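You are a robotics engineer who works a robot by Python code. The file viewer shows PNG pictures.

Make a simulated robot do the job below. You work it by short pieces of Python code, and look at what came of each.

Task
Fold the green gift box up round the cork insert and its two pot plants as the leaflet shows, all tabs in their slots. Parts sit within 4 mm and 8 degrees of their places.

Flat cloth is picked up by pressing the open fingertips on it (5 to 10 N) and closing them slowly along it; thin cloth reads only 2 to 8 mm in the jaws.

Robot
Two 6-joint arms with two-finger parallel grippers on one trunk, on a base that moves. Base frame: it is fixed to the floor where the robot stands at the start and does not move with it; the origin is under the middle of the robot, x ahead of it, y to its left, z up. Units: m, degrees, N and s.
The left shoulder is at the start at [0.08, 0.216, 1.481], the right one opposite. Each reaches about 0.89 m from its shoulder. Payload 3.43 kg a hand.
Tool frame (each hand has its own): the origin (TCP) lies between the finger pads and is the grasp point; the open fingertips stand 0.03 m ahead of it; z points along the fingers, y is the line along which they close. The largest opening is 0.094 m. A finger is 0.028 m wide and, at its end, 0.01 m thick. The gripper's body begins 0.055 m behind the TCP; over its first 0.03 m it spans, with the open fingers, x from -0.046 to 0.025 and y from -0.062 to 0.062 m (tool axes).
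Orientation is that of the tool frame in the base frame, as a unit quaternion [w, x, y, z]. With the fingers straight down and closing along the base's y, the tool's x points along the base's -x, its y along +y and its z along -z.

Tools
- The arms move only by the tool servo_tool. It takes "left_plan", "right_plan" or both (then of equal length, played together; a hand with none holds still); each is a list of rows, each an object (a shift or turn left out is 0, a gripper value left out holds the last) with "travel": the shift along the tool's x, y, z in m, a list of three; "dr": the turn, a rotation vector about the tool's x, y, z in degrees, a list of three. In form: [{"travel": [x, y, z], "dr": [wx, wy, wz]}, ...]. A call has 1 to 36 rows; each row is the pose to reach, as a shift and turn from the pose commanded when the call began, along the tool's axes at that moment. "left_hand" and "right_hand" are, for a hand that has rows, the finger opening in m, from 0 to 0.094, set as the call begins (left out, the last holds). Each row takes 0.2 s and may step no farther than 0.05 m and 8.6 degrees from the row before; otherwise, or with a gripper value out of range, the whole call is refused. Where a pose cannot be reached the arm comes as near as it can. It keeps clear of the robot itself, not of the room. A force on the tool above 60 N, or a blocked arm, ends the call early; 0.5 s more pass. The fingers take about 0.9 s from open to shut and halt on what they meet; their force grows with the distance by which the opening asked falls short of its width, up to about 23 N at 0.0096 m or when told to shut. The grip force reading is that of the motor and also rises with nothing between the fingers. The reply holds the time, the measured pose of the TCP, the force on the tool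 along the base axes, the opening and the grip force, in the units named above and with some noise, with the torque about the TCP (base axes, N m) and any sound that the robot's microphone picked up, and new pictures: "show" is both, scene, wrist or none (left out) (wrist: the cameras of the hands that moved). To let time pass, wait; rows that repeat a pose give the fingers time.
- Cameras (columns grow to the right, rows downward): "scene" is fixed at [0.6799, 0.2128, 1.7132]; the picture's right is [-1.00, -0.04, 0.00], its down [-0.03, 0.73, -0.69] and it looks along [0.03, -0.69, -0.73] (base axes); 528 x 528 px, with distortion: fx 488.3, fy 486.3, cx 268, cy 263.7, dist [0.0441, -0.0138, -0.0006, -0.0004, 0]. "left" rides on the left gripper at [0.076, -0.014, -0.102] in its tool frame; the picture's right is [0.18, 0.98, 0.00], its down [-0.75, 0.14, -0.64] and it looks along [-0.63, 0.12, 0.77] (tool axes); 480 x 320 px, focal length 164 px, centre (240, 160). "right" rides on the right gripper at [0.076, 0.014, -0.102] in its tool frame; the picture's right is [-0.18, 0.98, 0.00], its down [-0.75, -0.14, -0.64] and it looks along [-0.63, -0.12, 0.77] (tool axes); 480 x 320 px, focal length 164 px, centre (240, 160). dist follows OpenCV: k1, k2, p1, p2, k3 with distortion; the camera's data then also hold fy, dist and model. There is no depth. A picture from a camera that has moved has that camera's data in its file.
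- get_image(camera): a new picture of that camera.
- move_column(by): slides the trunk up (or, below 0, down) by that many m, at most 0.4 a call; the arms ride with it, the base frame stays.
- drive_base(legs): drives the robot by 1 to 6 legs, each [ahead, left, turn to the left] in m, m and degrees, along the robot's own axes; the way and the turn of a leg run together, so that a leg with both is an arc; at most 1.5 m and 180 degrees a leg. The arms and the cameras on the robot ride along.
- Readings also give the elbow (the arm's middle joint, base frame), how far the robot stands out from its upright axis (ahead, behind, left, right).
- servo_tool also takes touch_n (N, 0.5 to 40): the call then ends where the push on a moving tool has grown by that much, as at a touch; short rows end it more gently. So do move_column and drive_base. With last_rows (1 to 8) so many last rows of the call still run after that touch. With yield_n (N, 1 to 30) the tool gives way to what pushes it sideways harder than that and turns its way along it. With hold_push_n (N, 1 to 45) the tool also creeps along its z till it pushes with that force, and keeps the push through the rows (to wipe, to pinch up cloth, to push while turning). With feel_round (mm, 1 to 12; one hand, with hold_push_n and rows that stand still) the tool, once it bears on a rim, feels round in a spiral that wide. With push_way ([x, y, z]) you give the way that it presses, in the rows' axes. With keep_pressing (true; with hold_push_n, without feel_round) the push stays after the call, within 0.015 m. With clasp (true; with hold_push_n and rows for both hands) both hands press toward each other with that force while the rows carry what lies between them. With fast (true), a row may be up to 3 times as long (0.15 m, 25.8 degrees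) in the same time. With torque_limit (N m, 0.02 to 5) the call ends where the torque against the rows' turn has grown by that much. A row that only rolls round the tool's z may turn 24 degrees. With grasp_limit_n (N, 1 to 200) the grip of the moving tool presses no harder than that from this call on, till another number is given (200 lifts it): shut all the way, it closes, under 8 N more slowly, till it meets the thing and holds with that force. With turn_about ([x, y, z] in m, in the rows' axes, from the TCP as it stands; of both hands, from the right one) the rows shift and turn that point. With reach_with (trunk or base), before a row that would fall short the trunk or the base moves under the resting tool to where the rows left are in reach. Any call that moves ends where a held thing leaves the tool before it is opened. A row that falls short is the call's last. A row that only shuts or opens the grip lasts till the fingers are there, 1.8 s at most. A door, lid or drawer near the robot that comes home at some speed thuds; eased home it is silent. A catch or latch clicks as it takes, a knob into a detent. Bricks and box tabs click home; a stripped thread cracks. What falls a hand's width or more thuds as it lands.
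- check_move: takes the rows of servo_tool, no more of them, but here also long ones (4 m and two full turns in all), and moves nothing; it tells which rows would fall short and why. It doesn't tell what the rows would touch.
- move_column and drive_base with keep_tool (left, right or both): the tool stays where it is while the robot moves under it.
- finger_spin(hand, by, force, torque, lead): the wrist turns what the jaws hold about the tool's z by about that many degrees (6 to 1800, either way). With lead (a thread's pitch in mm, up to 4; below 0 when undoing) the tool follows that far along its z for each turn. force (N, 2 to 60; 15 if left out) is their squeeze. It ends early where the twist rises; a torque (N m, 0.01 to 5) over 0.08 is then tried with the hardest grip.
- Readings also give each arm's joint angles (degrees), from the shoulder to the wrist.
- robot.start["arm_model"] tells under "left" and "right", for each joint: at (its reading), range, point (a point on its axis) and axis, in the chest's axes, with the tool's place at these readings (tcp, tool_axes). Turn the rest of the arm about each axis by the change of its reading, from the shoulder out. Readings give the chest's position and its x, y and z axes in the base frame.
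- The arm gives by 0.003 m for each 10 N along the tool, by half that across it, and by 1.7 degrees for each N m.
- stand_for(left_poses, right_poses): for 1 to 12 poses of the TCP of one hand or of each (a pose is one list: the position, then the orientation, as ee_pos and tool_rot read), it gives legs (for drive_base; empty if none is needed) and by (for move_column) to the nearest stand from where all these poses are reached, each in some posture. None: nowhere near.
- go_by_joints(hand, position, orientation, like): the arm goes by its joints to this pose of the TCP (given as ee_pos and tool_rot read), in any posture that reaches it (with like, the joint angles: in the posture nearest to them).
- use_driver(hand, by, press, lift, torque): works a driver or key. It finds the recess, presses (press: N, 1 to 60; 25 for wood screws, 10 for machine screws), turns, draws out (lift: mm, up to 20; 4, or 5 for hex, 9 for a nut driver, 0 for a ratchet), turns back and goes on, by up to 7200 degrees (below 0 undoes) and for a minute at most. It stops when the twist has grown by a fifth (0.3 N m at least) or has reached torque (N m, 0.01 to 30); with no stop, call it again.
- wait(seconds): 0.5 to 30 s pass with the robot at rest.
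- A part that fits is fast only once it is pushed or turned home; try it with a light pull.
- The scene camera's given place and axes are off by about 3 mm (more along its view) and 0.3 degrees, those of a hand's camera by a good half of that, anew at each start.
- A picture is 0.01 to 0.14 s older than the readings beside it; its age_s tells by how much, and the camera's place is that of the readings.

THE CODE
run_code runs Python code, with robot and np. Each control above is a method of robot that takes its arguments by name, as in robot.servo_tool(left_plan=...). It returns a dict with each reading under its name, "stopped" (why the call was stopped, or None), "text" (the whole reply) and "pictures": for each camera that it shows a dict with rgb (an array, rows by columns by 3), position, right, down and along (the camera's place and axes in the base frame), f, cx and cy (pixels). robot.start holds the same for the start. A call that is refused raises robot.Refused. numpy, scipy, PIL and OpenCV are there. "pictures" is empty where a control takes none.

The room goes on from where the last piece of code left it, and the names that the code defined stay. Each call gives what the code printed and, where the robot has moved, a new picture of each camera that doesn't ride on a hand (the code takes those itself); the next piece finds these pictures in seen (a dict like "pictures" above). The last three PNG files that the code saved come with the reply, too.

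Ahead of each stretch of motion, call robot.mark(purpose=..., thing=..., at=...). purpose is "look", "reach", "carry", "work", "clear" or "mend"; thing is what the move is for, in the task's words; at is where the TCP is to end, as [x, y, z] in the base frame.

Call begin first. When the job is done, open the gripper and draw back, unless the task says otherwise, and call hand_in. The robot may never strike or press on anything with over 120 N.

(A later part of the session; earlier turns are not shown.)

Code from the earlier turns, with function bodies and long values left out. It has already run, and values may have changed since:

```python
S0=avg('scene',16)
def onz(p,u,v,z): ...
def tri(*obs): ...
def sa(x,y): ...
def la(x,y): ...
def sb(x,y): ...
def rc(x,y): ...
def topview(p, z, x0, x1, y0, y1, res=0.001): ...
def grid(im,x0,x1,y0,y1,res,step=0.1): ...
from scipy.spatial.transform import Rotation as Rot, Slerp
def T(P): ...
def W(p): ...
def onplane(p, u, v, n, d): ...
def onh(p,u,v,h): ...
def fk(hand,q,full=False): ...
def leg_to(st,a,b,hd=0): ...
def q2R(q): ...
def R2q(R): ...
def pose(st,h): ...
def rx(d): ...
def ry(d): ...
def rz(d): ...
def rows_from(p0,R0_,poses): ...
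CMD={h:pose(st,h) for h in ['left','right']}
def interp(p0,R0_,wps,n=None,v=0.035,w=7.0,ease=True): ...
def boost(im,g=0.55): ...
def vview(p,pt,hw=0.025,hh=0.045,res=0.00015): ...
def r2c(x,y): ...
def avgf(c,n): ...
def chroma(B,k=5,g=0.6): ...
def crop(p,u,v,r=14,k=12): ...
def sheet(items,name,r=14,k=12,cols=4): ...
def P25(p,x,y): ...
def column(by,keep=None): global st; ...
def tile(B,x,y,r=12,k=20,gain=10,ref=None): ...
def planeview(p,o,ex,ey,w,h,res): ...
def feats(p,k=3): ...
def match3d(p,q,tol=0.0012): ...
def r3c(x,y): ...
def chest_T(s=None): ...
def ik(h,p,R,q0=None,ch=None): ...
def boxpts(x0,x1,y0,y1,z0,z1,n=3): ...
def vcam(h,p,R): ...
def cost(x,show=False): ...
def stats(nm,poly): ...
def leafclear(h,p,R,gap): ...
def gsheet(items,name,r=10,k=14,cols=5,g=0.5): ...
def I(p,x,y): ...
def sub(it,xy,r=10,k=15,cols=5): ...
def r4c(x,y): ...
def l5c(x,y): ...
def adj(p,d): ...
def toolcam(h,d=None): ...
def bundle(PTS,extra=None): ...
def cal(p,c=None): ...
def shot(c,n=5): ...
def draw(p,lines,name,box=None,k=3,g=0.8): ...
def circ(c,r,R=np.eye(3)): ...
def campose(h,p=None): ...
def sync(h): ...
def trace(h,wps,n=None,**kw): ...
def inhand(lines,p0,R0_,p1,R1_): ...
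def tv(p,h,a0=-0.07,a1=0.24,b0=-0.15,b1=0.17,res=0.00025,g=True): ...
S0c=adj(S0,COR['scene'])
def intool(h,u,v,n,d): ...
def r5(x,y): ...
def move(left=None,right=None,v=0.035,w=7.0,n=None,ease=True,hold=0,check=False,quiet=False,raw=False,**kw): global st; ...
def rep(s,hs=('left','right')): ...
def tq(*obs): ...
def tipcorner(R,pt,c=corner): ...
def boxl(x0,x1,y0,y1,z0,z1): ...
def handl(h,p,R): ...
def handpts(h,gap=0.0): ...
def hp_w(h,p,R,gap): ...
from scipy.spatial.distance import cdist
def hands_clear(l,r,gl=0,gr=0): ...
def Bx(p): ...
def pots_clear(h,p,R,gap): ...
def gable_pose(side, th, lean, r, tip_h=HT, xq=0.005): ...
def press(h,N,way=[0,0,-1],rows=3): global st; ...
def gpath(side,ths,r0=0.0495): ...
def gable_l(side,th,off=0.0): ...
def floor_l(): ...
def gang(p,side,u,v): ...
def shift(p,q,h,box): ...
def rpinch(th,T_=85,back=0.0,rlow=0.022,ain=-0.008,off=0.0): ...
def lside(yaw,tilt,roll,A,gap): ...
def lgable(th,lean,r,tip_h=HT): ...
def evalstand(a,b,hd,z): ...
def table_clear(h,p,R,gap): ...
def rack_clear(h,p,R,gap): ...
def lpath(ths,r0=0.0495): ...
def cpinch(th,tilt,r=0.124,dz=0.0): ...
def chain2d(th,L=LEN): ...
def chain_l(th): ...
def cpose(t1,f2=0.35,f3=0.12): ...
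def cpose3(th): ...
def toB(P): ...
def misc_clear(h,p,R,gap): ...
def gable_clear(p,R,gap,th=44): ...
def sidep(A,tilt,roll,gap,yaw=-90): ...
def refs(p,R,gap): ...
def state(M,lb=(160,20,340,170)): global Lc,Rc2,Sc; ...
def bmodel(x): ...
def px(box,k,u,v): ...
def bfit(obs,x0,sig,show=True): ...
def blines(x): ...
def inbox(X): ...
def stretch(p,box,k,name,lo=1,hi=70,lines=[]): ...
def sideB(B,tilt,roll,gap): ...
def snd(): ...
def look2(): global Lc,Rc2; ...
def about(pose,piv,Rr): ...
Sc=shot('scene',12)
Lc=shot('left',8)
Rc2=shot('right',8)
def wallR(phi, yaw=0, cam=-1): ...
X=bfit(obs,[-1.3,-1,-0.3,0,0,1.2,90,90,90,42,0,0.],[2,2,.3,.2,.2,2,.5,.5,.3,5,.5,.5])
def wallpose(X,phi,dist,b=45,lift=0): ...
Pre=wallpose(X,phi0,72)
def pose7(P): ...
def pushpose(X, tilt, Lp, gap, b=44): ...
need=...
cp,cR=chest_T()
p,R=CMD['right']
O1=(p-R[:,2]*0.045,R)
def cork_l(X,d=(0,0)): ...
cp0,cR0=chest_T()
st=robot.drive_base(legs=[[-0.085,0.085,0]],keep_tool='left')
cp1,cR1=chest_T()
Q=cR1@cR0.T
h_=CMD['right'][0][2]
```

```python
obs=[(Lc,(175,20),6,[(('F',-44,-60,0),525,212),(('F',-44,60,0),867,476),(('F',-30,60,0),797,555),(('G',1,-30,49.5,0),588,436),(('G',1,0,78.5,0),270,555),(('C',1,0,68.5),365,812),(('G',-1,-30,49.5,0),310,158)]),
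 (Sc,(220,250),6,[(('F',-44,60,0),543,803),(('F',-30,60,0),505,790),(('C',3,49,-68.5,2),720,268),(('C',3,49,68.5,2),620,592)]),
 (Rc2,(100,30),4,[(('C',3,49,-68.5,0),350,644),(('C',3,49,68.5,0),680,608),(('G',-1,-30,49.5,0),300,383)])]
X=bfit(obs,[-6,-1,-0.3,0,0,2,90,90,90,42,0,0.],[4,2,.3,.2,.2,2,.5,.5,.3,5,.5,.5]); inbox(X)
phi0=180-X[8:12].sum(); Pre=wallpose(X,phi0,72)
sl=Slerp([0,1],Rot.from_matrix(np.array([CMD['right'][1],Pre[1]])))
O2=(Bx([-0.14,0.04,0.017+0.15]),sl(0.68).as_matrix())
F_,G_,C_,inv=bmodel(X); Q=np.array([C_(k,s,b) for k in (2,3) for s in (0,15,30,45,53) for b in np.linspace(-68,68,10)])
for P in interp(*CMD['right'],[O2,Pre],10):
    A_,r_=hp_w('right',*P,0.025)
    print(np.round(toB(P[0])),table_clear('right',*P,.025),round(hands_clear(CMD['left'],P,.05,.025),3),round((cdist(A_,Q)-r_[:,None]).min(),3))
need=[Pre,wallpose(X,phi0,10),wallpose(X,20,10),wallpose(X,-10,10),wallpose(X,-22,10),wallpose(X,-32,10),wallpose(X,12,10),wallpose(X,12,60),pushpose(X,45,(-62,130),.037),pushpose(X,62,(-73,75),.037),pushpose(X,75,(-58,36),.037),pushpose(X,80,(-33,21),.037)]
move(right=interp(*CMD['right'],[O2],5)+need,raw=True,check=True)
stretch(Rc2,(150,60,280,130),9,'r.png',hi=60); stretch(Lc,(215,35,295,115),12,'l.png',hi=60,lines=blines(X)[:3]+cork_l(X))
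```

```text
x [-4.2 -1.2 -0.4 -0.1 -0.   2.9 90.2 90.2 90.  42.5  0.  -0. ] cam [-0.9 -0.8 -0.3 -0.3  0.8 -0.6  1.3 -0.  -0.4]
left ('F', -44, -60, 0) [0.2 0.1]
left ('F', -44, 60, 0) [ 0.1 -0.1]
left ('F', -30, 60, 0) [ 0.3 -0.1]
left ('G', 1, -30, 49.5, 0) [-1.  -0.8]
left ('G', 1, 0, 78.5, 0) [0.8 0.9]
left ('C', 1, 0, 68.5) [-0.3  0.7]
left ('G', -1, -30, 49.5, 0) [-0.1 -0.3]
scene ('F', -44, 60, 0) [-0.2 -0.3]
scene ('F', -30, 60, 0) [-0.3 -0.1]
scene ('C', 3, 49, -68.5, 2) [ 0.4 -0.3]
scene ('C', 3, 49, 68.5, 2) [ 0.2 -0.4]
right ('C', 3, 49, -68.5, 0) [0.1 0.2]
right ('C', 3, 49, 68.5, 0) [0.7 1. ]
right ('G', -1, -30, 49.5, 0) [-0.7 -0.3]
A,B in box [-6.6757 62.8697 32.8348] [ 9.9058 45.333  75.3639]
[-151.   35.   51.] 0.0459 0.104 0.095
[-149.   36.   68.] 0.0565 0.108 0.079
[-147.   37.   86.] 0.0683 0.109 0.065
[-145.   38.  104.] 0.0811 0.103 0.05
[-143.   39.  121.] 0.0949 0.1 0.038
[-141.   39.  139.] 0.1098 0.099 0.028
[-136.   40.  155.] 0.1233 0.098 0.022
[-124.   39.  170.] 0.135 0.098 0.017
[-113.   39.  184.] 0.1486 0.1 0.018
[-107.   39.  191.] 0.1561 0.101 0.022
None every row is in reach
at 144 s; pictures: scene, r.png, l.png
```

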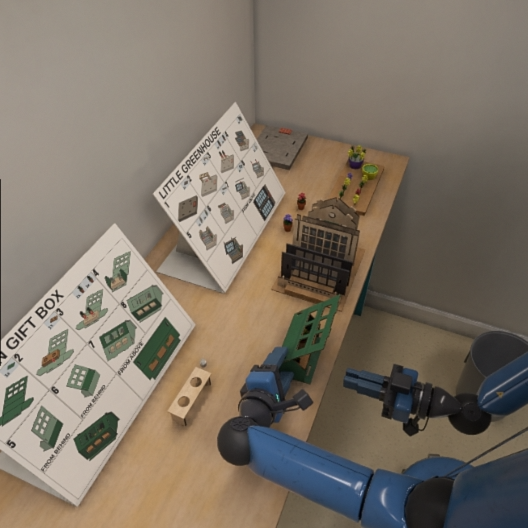

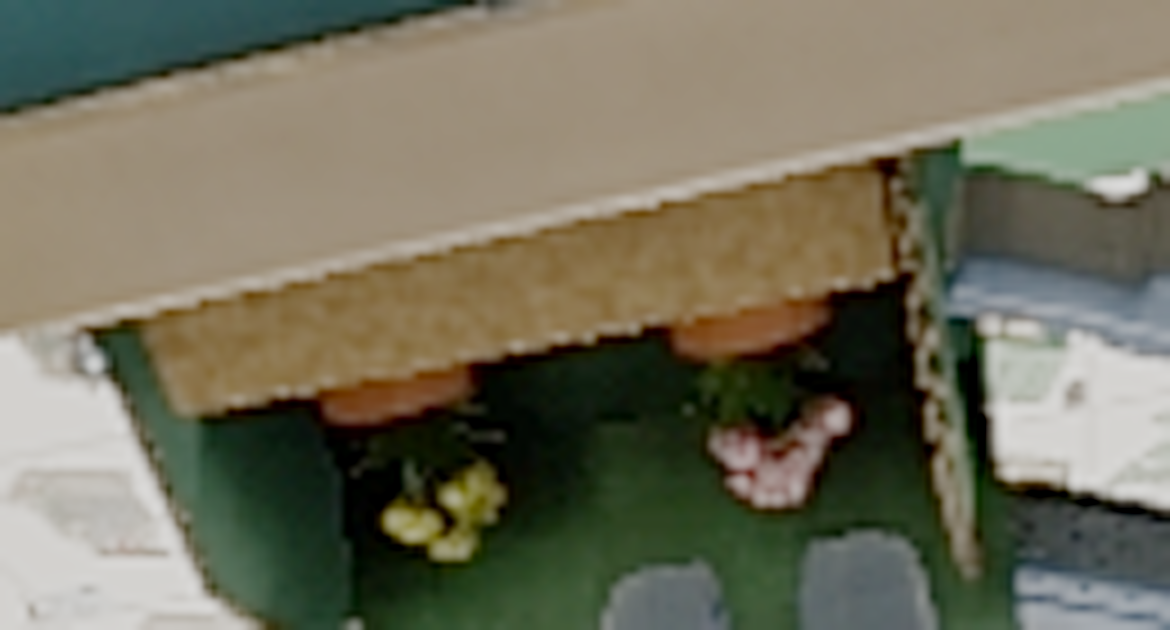

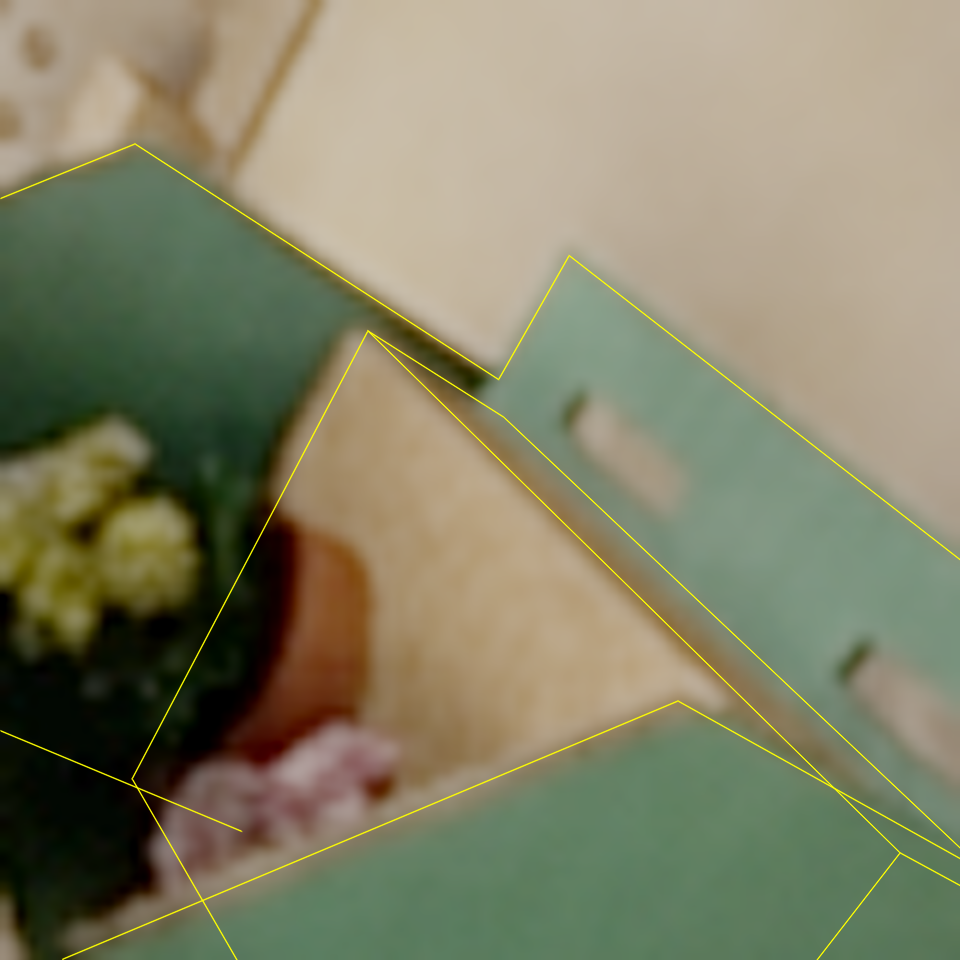

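```python
O2=(Bx([-0.145,0.04,0.017+0.155]),sl(0.68).as_matrix())
Lp=(CMD['left'][0]+[-0.0004,0,-0.003],CMD['left'][1])
robot.mark(purpose='reach',thing='front wall of the green gift box',at=W(Pre[0]).tolist())
move(left=[Lp],right=[O2,Pre],right_hand=0.022); snd()
state(blines(X),(175,20,355,170)); draw(Rc2,blines(X),'r.png',(60,0,420,240),3,0.7);
```

```text
left p [-0.0027  0.0963  0.0766] err [-0.6  0.2  5.8] rot [-0.6 -0.1  0.5] F [1.2 1.4 2. ] gap 0.0484 grip 1.7 q [6.3, 11.4, 0.0, 69.1, 69.7, -81.4, 14.0]
right p [-0.1153  0.0541  0.2087] err [-0.1  1.7  0.7] rot [0.2 0.2 0.8] F [-0.1  0.9  0.3] gap 0.0222 grip 0.1 q [-41.2, -5.6, 0.0, 127.9, -17.2, -83.3, -67.8]
t 147.6 stopped None chest [-0.5391  0.1314  0.5867] {}
extra: []
A [-16.8507  62.1382  32.2966] B [ 0.5688 45.8354 74.4076] right F [-0.1  0.9  0.3] [-0.01  0.02  0.  ] 0.0222 left T [-0.08  0.    0.05]
at 148 s; pictures: scene, l.png, b.png, r.png
```

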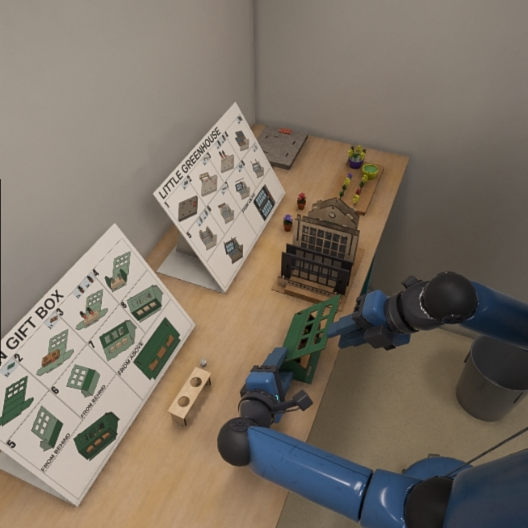

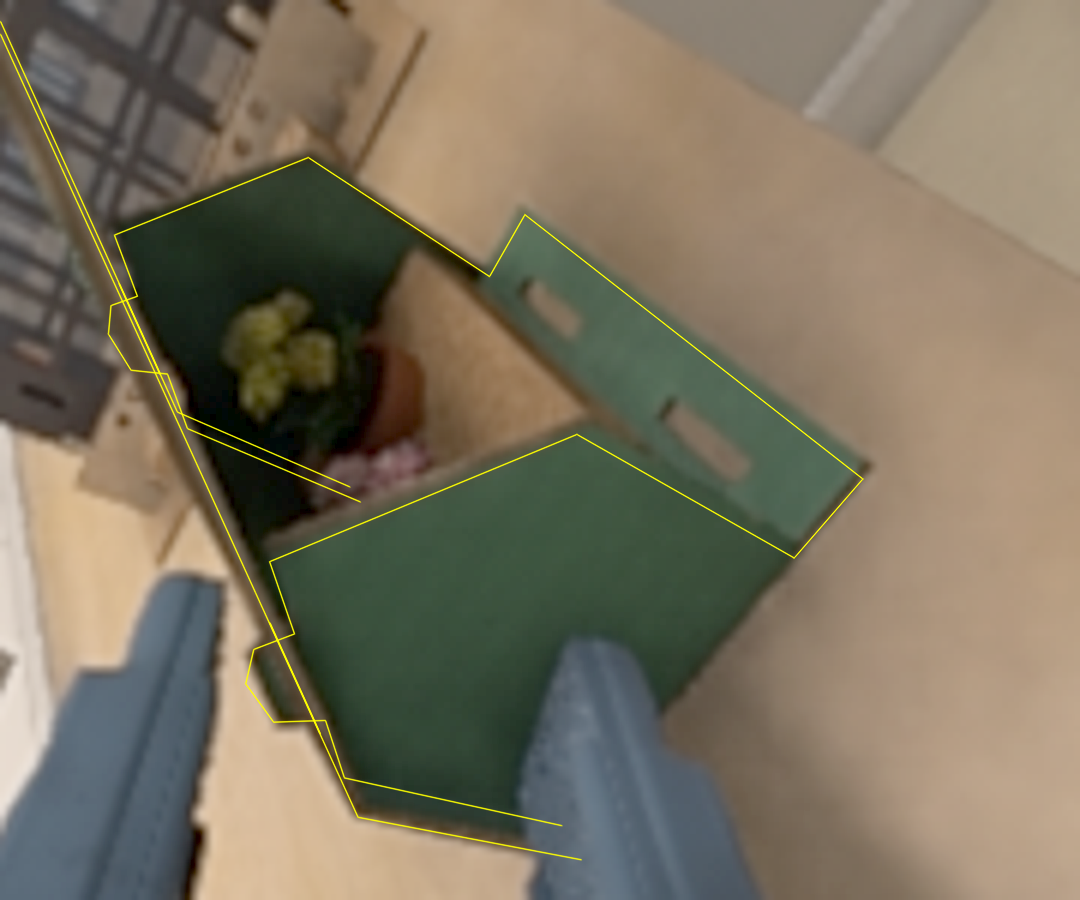

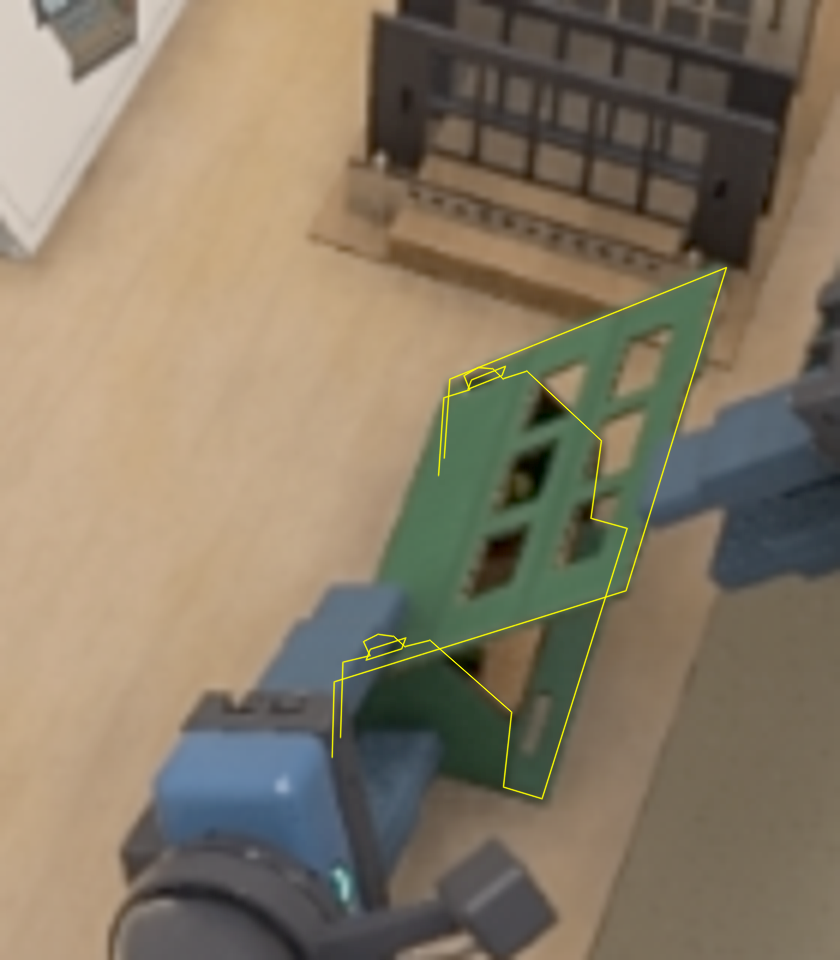

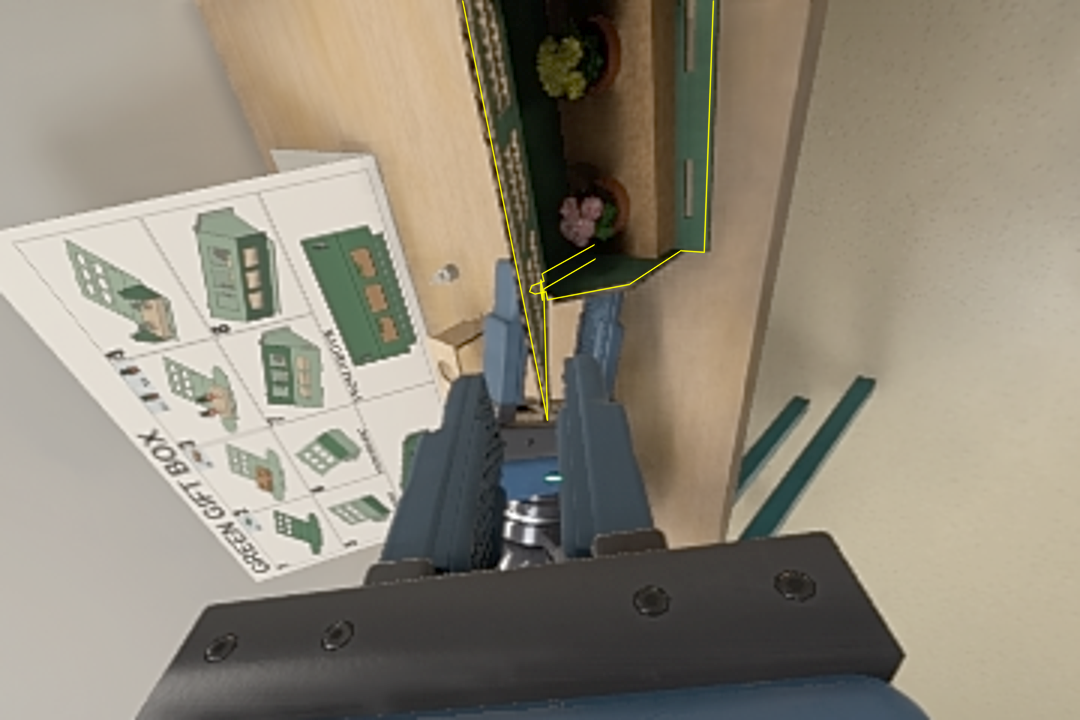

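```python
obs=[(Lc,(175,20),6,[(('F',-44,-60,0),525,205),(('F',-44,60,0),872,462),(('F',-30,60,0),800,545),(('G',1,-30,49.5,0),587,418),(('G',1,0,78.5,0),265,537),(('C',1,0,68.5),362,810),(('G',-1,-30,49.5,0),308,155)]),
 (Sc,(220,250),6,[(('F',-44,60,0),547,803),(('F',-30,60,0),508,791),(('C',3,49,-68.5,2),720,268),(('C',3,49,68.5,2),622,591)]),
 (Rc2,(60,0),3,[(('F',-44,60,0),709,252),(('G',1,-30,49.5,0),633,285),(('C',3,49,68.5,0),546,418)])]
X=bfit(obs,[-5,-1,-0.3,0,0,3,90,90,90,42,0,0.],[4,2,.3,.2,.2,2,.5,.5,.3,5,.5,.5]); inbox(X)
pm=np.mean([campose('left')[0] for _ in range(5)],0); Rm=campose('left')[1]
CMD['left']=(pm-np.array([0.0003,0.0004,0.0009]),Rm)
F_,G_,C_,inv=bmodel(X)
def roofpinch(X,s=21,btip=63.2,tl=5):
    F_,G_,C_,inv=bmodel(X); u=C_(1,30,0)-C_(1,0,0); u/=np.linalg.norm(u); bb=F_([0,1,0])-F_([0,0,0]); bb/=np.linalg.norm(bb)
    t=np.radians(tl); z=-bb*np.cos(t)-u*np.sin(t); x=u*np.cos(t)-bb*np.sin(t); R=np.c_[x,np.cross(z,x),z]
    return C_(1,s+14,btip,1)-R@np.array([0.014,0,0.03]),R
LP=roofpinch(X); print(np.round(LP[1],2),ik('left',*LP)[0],table_clear('left',*LP,.048),misc_clear('left',*LP,.048))
slL=Slerp([0,1],Rot.from_matrix(np.array([CMD['left'][1],LP[1]])))
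Lm=(0.6*CMD['left'][0]+0.4*LP[0]+[0.002,0.006,0.003],slL(0.4).as_matrix()); Ln=(LP[0]+[0,0.004,0],LP[1])
def st_(P):
    v=inv(P); th=np.radians(X[8]+X[9]); u=np.array([np.cos(th),np.sin(th)]); n=np.array([u[1],-u[0]]); d=v[[0,2]]-[30.3,50]; return np.round([d@u,v[1],d@n])
for p,R in [CMD['left']]+interp(*CMD['left'],[Lm,Ln,LP],7,v=0.006):
    print([st_(p+R@[x,y*0.024,0.03]) for y in (1,-1) for x in (0.014,-0.014)],table_clear('left',p,R,.048))
phi0=180-X[8:12].sum()
for P in need: print(round(hands_clear(LP,P,.002,.037),3),end=' ')
move(left=[Lm,Ln,LP],n=7,v=0.006,check=True)
```

```text
x [-5.1 -0.4 -0.3  0.1 -0.   3.6 90.3 90.1 89.9 41.9 -0.  -0. ] cam [-0.1 -0.2  0.6  0.   0.9 -0.7  0.  -0.5 -0.4]
left ('F', -44, -60, 0) [0.  0.5]
left ('F', -44, 60, 0) [-0.1  0.1]
left ('F', -30, 60, 0) [ 0.3 -0.2]
left ('G', 1, -30, 49.5, 0) [-0.8 -0.6]
left ('G', 1, 0, 78.5, 0) [1.  1.2]
left ('C', 1, 0, 68.5) [-0.1 -0.2]
left ('G', -1, -30, 49.5, 0) [-0.1 -0.8]
scene ('F', -44, 60, 0) [-0.1  0.1]
scene ('F', -30, 60, 0) [-0.1  0.2]
scene ('C', 3, 49, -68.5, 2) [ 0.1 -0.7]
scene ('C', 3, 49, 68.5, 2) [ 0.4 -0.5]
right ('F', -44, 60, 0) [-0.5 -0.1]
right ('G', 1, -30, 49.5, 0) [-0.2 -0.4]
right ('C', 3, 49, 68.5, 0) [0.3 0.7]
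A,B in box [-4.0792 63.0784 32.5097] [12.3079 45.7727 74.635 ]
[[-0.66 -0.74  0.11]
 [-0.12 -0.04 -0.99]
 [ 0.74 -0.67 -0.07]] [ 10.085    9.661    0.      61.5742  89.1461 -80.6783  29.6174] 0.0205 0.0914
[array([ 10.,  63., -38.]), array([-15.,  65., -25.]), array([30., 45.,  2.]), array([ 5., 48., 15.])] 0.0156
[array([ 12.,  64., -36.]), array([-13.,  66., -24.]), array([31., 48.,  5.]), array([ 6., 51., 17.])] 0.0175
[array([ 17.,  66., -32.]), array([ -9.,  69., -23.]), array([33., 54., 11.]), array([ 7., 56., 21.])] 0.0218
[array([ 22.,  68., -29.]), array([ -5.,  71., -22.]), array([34., 58., 16.]), array([ 7., 61., 24.])] 0.0243
[array([ 27.,  67., -27.]), array([ -0.,  70., -22.]), array([35., 61., 20.]), array([ 7., 64., 25.])] 0.0222
[array([ 31.,  67., -25.]), array([  4.,  70., -23.]), array([35., 65., 23.]), array([ 7., 67., 25.])] 0.0209
[array([ 35.,  66., -23.]), array([  7.,  68., -23.]), array([35., 66., 25.]), array([ 7., 68., 25.])] 0.0205
[array([ 35.,  63., -23.]), array([  7.,  66., -23.]), array([35., 63., 25.]), array([ 7., 66., 25.])] 0.0205
0.124 0.063 0.051 0.036 0.03 0.027 0.047 0.094 0.085 0.065 0.045 0.023 7 every row is in reach
at 148 s; pictures: scene
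```

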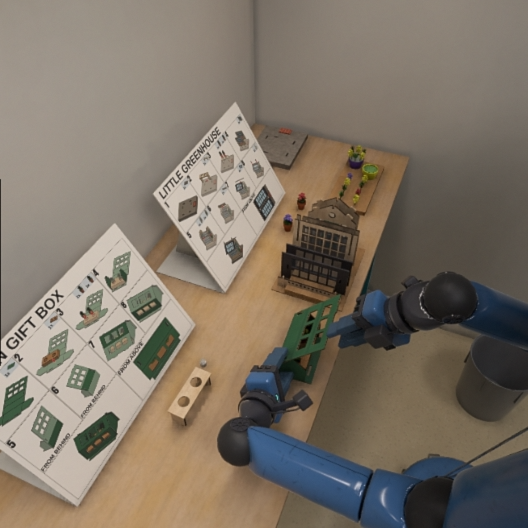

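```python
robot.mark(purpose='reach',thing='overhanging left edge of the rear roof',at=W(LP[0]).tolist())
move(left=[Lm],n=3,quiet=True)
move(left=[Ln,LP],n=4,v=0.006,hold=1,left_hand=0.016); snd()
state(blines(X),(150,30,330,180)); draw(Rc2,blines(X),'r.png',(190,50,310,160),8,0.6);
```

```text
left p [-0.009   0.1073  0.0831] err [-2.3  0.4 -2. ] rot [-0.1 -0.1 -0.2] F [ 0.1 -0.5  0.2] gap 0.0156 grip 0.1 q [9.3, 9.7, 0.0, 61.3, 89.3, -80.4, 29.2]
t 149.6 stopped None chest [-0.5389  0.1314  0.5867] {}
extra: []
A [-13.247   62.9996  69.3554] B [-1.6738 63.6855 79.7932] right F [ 0.9  0.3 -0.2] [-0.01 -0.03 -0.02] 0.0222 left T [ 0.01 -0.02  0.  ]
at 150 s; pictures: scene, l.png, b.png, r.png
```

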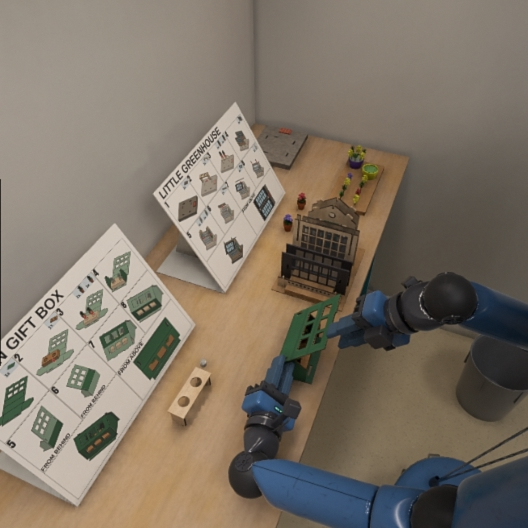

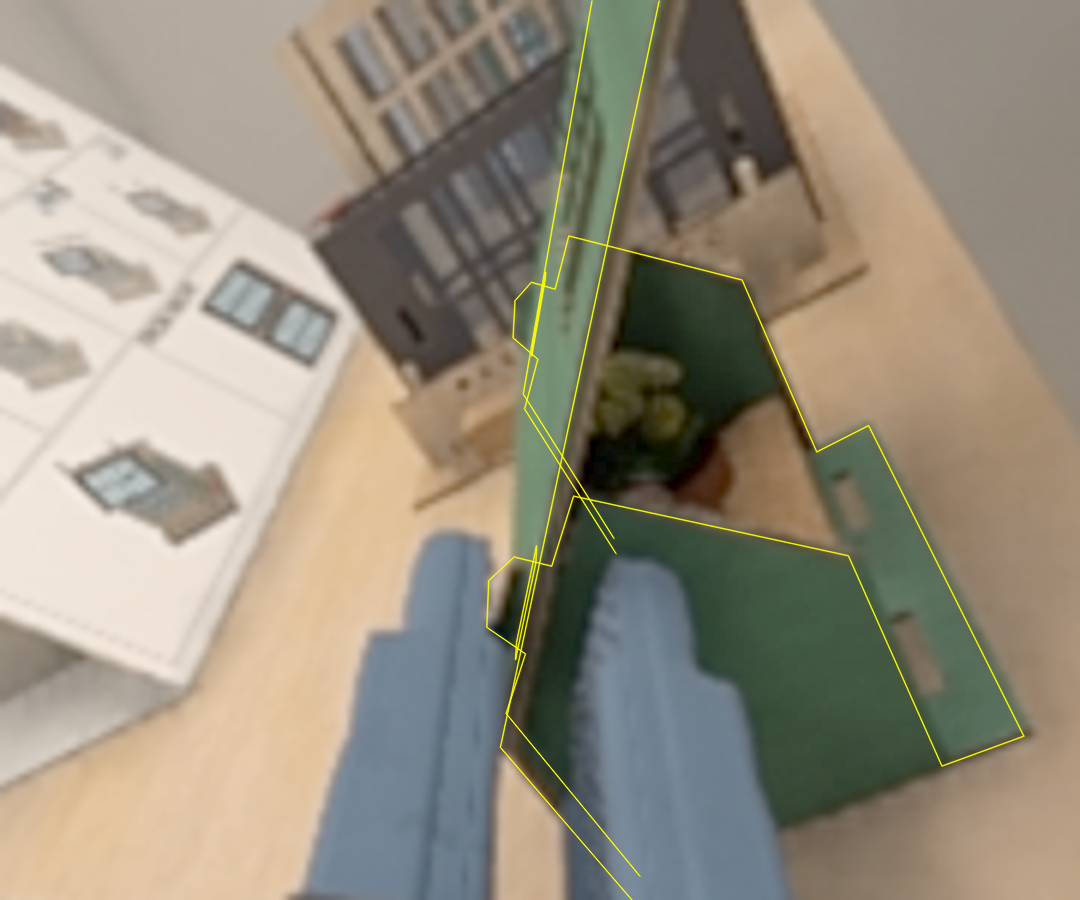

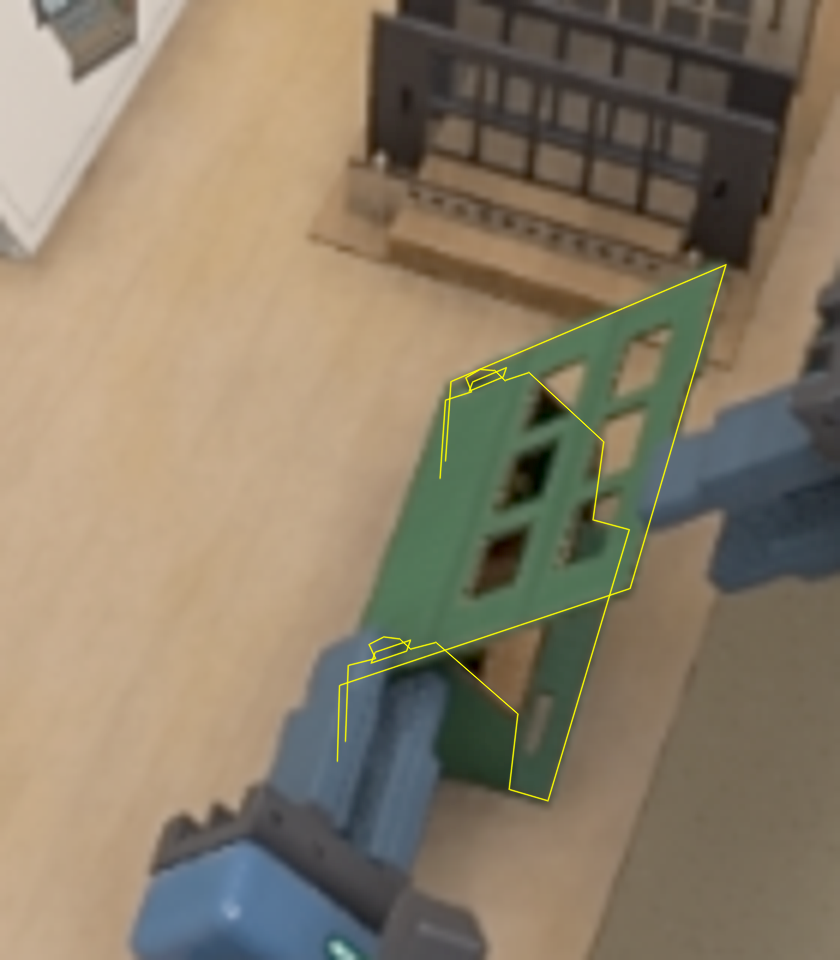

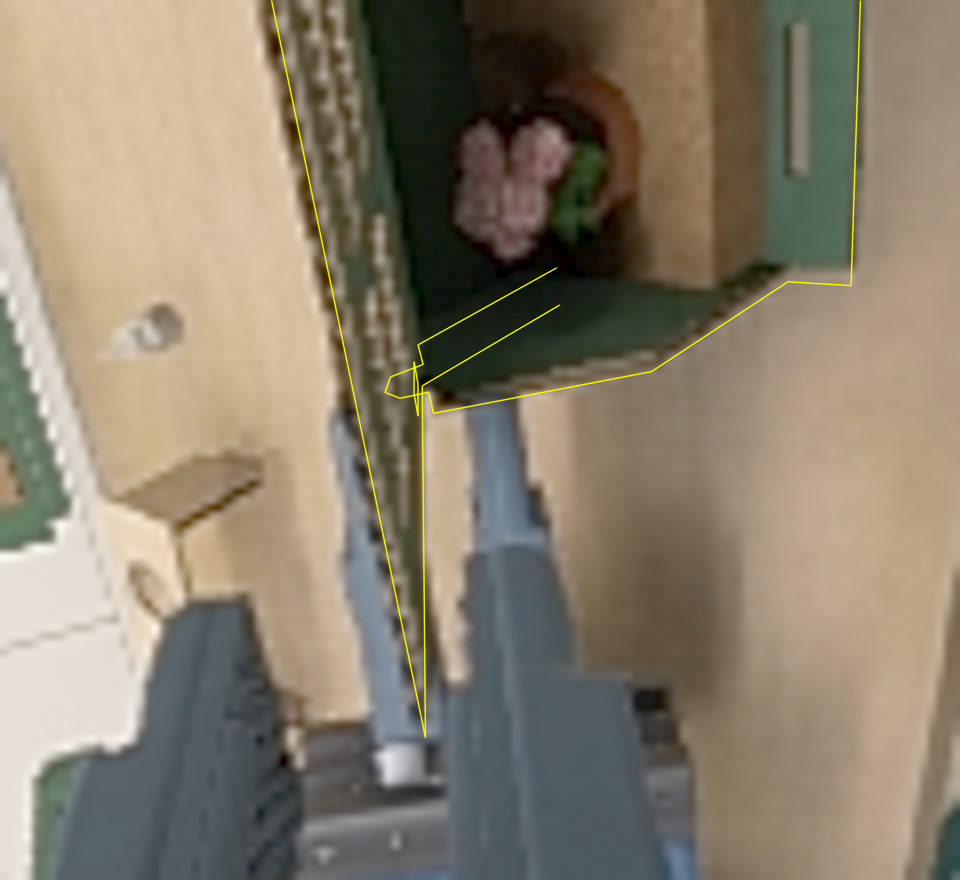

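```python
LP2=(CMD['left'][0]+CMD['left'][1][:,2]*0.0015,CMD['left'][1])
phi0=46.5; Xp=X.copy(); Xp[9]=43.5
G0=wallpose(Xp,phi0,10)
robot.mark(purpose='reach',thing='front wall of the green gift box',at=W(G0[0]).tolist())
move(left=[LP2]*5,right=interp(*CMD['right'],[G0],5),raw=True,hold=1,left_hand=0.0); snd()
state(blines(Xp),(150,30,330,180)); draw(Rc2,blines(Xp),'r.png',(150,0,330,170),6,0.6);
```

```text
left p [-0.0083  0.1049  0.0847] err [-1.7 -0.6 -0.4] rot [-0.3  0.1 -0.1] F [0.3 0.3 2.8] gap 0.002 grip 23.0 q [9.2, 9.8, 0.0, 61.1, 89.6, -80.3, 29.4]
right p [-0.0763  0.0553  0.1607] err [ 0.7  1.5 -0.4] rot [0.4 0.4 0.5] F [-0.2  0.5  0.2] gap 0.0222 grip 0.1 q [-38.0, -3.5, 0.0, 116.2, -15.6, -72.4, -68.0]
t 151.1 stopped None chest [-0.5392  0.1314  0.5867] {}
extra: []
A [-7.3655 60.8981 75.5962] B [-5.8762 60.9936 76.9278] right F [-0.2  0.5  0.2] [-0.02 -0.01  0.02] 0.0222 left T [-0.08  0.16  0.02]
at 151 s; pictures: scene, l.png, b.png, r.png
```

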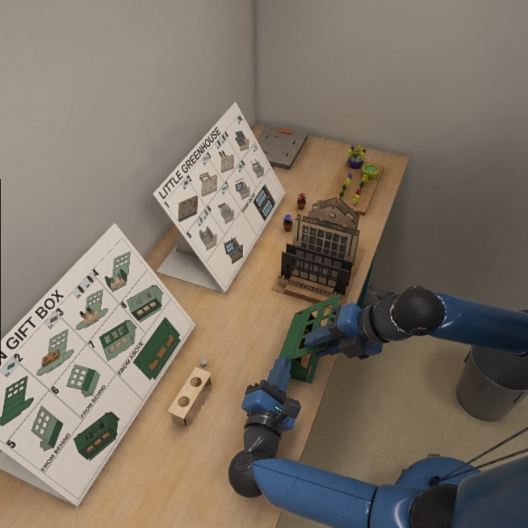

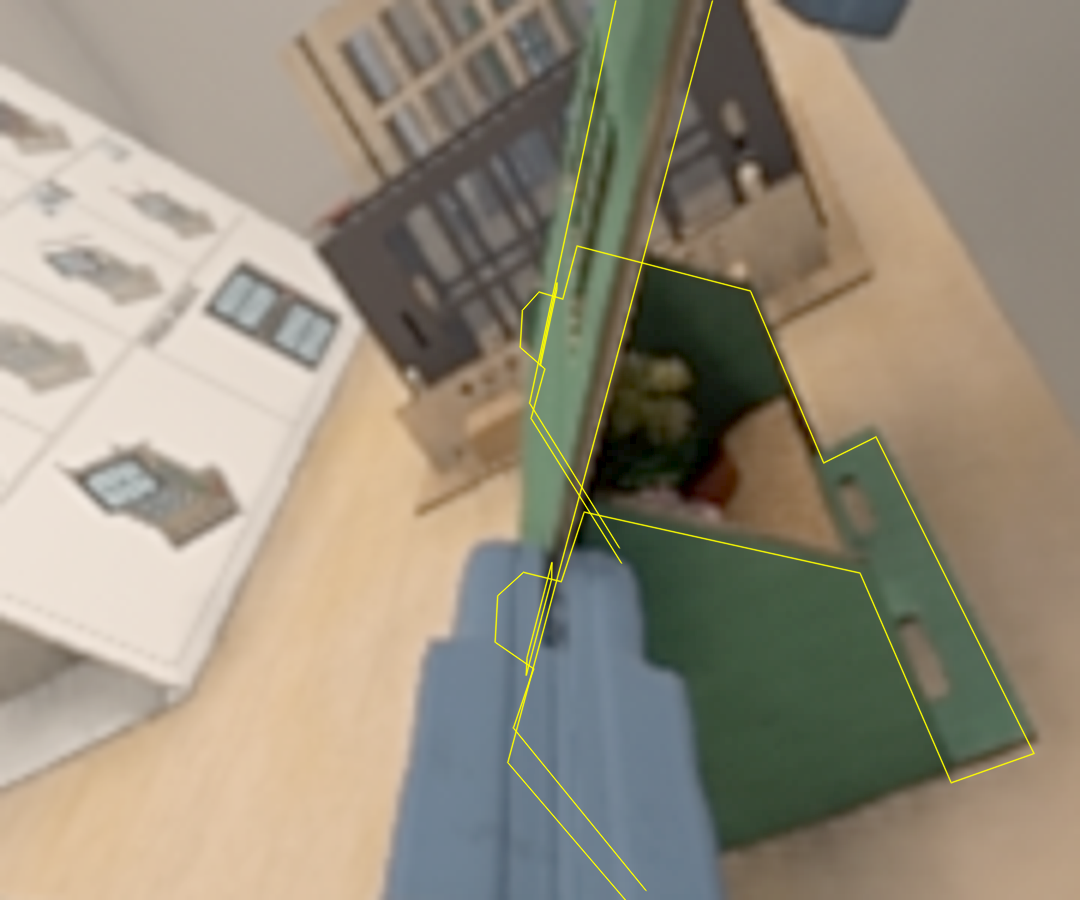

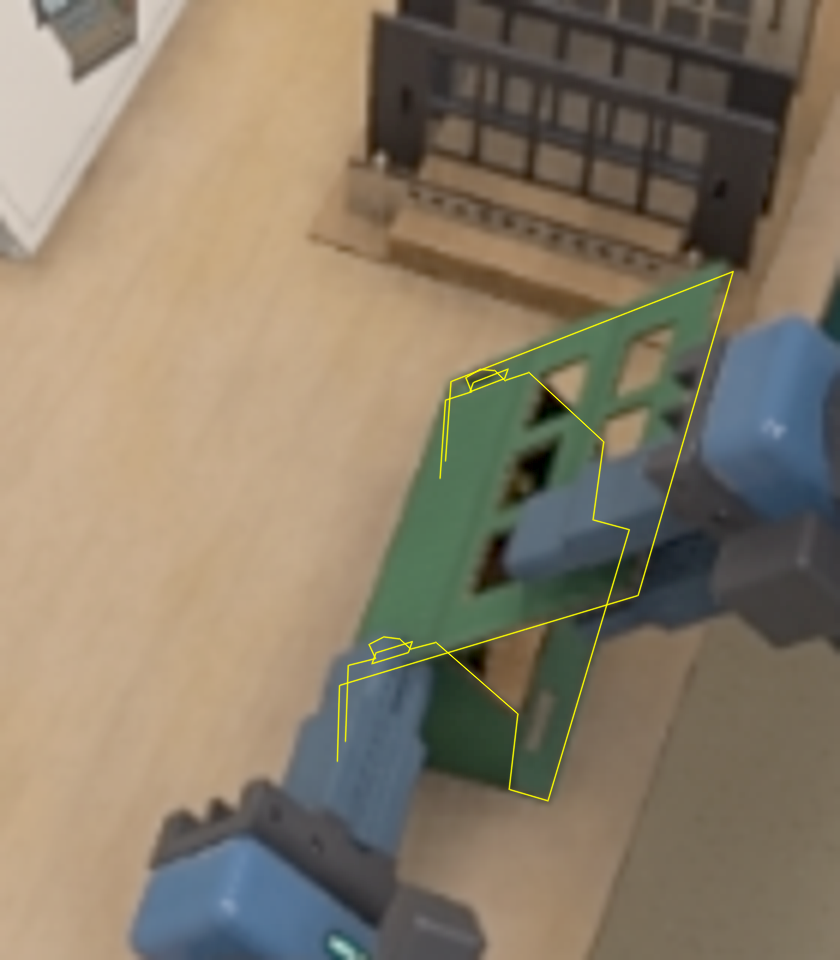

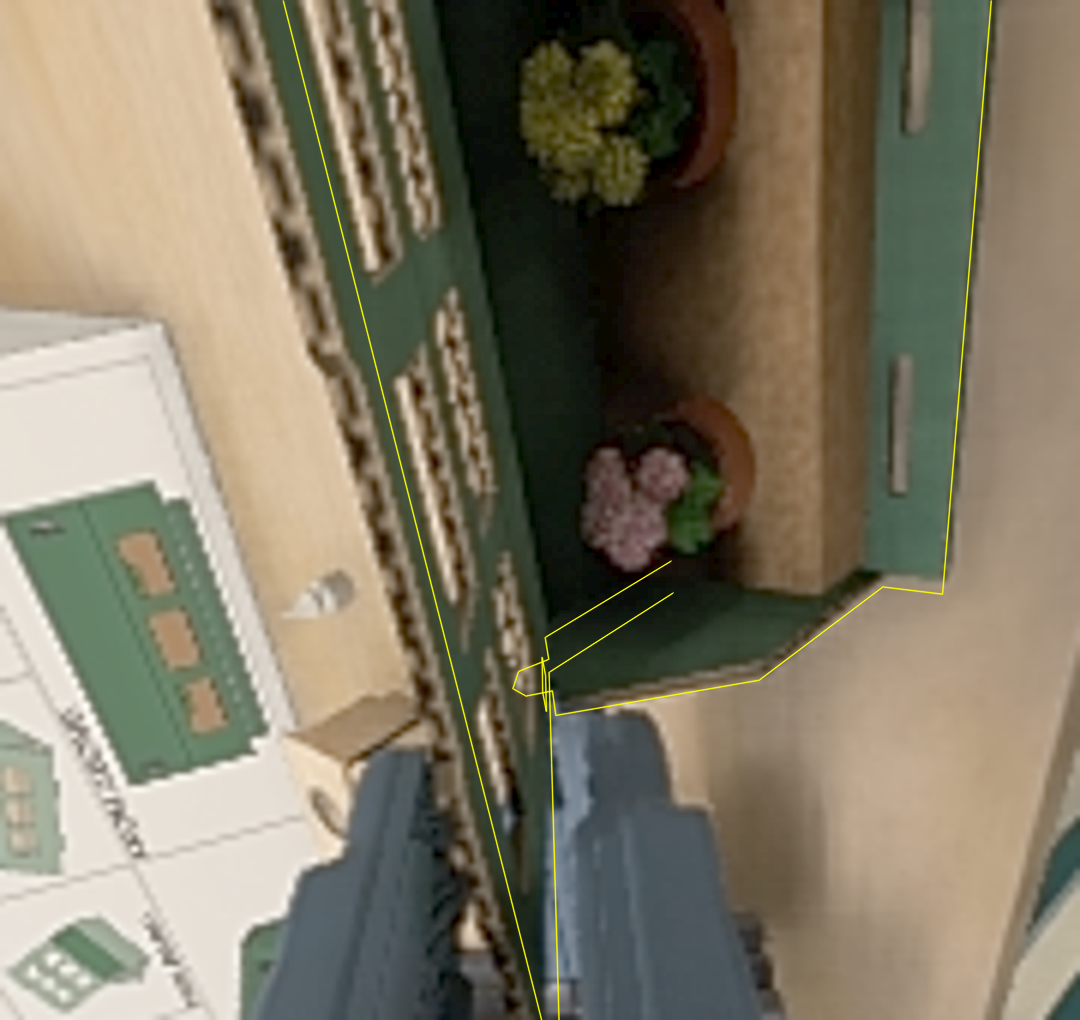

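```python
X[9]=42.2; X[1]-=1.0; phi0=47.9
G0=wallpose(X,phi0,10)
for ph in (-30,-34,-38,-42): P=wallpose(X,ph,10); print(ph,table_clear('right',*P,.002),round(hands_clear(CMD['left'],P,.002,.002),3),np.round(ik('right',*P,[-45,5,0,47,-153,-76,65])[0]))
move(right=[wallpose(X,ph,10) for ph in np.linspace(phi0,-40,12)],raw=True,check=True)
move(right=[G0]*3,raw=True,right_hand=0.0,hold=2); rep(st,['left'])
G1=wallpose(X,12,10)
robot.mark(purpose='work',thing='eave crease of the front wall',at=W(G1[0]).tolist())
move(right=[wallpose(X,ph,10) for ph in (44,37,30,23,16,12)],raw=True,hold=2); rep(st,['left']); snd()
Xc=X.copy(); Xc[11]=36
state(blines(Xc),(150,0,360,175)); draw(Rc2,blines(Xc),'r.png',(120,0,360,200),4,0.6);
```

```text
-30 0.024 0.046 [ -42.    2.    0.   53. -156.  -70.   67.]
-34 0.0164 0.045 [ -41.    6.    0.   44. -158.  -78.   70.]
-38 0.0091 0.044 [ -40.   12.    0.   31. -161.  -88.   73.]
-42 0.001 0.043 [ -39.   21.    0.   12. -162.  -99.   77.]
None every row is in reach
right p [-0.0713  0.0553  0.1632] err [3.5 2.3 0.1] rot [-0.   0.4  0.4] Fm [-0.2 -0.2  0.4] gap 0.0068 grip 23.1 q [-37.7, -2.1, 0.0, 115.7, -15.0, -74.6, -68.9]
t 152.1 stopped None chest [-0.539   0.1314  0.5867] {}
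left p [-0.0082  0.1048  0.0846] err [-1.7 -0.6 -0.4] rot [-0.3  0.2 -0.1] Fm [-0.1 -0.3  2.9] gap 0.002 grip 23.3 q [9.2, 9.8, 0.0, 61.1, 89.5, -80.3, 29.5]
t 152.1 stopped None chest [-0.539   0.1314  0.5867] {}
right p [-0.0882  0.0531  0.1415] err [-1.2  0.8 -0.3] rot [-0.   0.7  0.9] Fm [-2.1  1.6 -0.1] gap 0.0067 grip 23.3 q [-43.8, -15.2, 0.0, 104.4, -65.7, -30.1, -20.9]
t 153.8 stopped None chest [-0.5392  0.1314  0.5867] {}
left p [-0.0077  0.1052  0.0849] err [-1.1 -0.2 -0.2] rot [-0.1  0.1  0.2] Fm [ 2.2 -1.7  3.5] gap 0.002 grip 22.9 q [9.1, 9.7, 0.0, 61.4, 89.5, -79.9, 29.6]
t 153.8 stopped None chest [-0.5392  0.1314  0.5867] {}
extra: []
A [-6.5622 61.1423 75.6806] B [-5.0727 61.2415 77.0115] right F [-2.1  1.6 -0.1] [-0.14  0.22  0.01] 0.0067 left T [0.04 0.14 0.19]
at 154 s; pictures: scene, l.png, b.png, r.png
```

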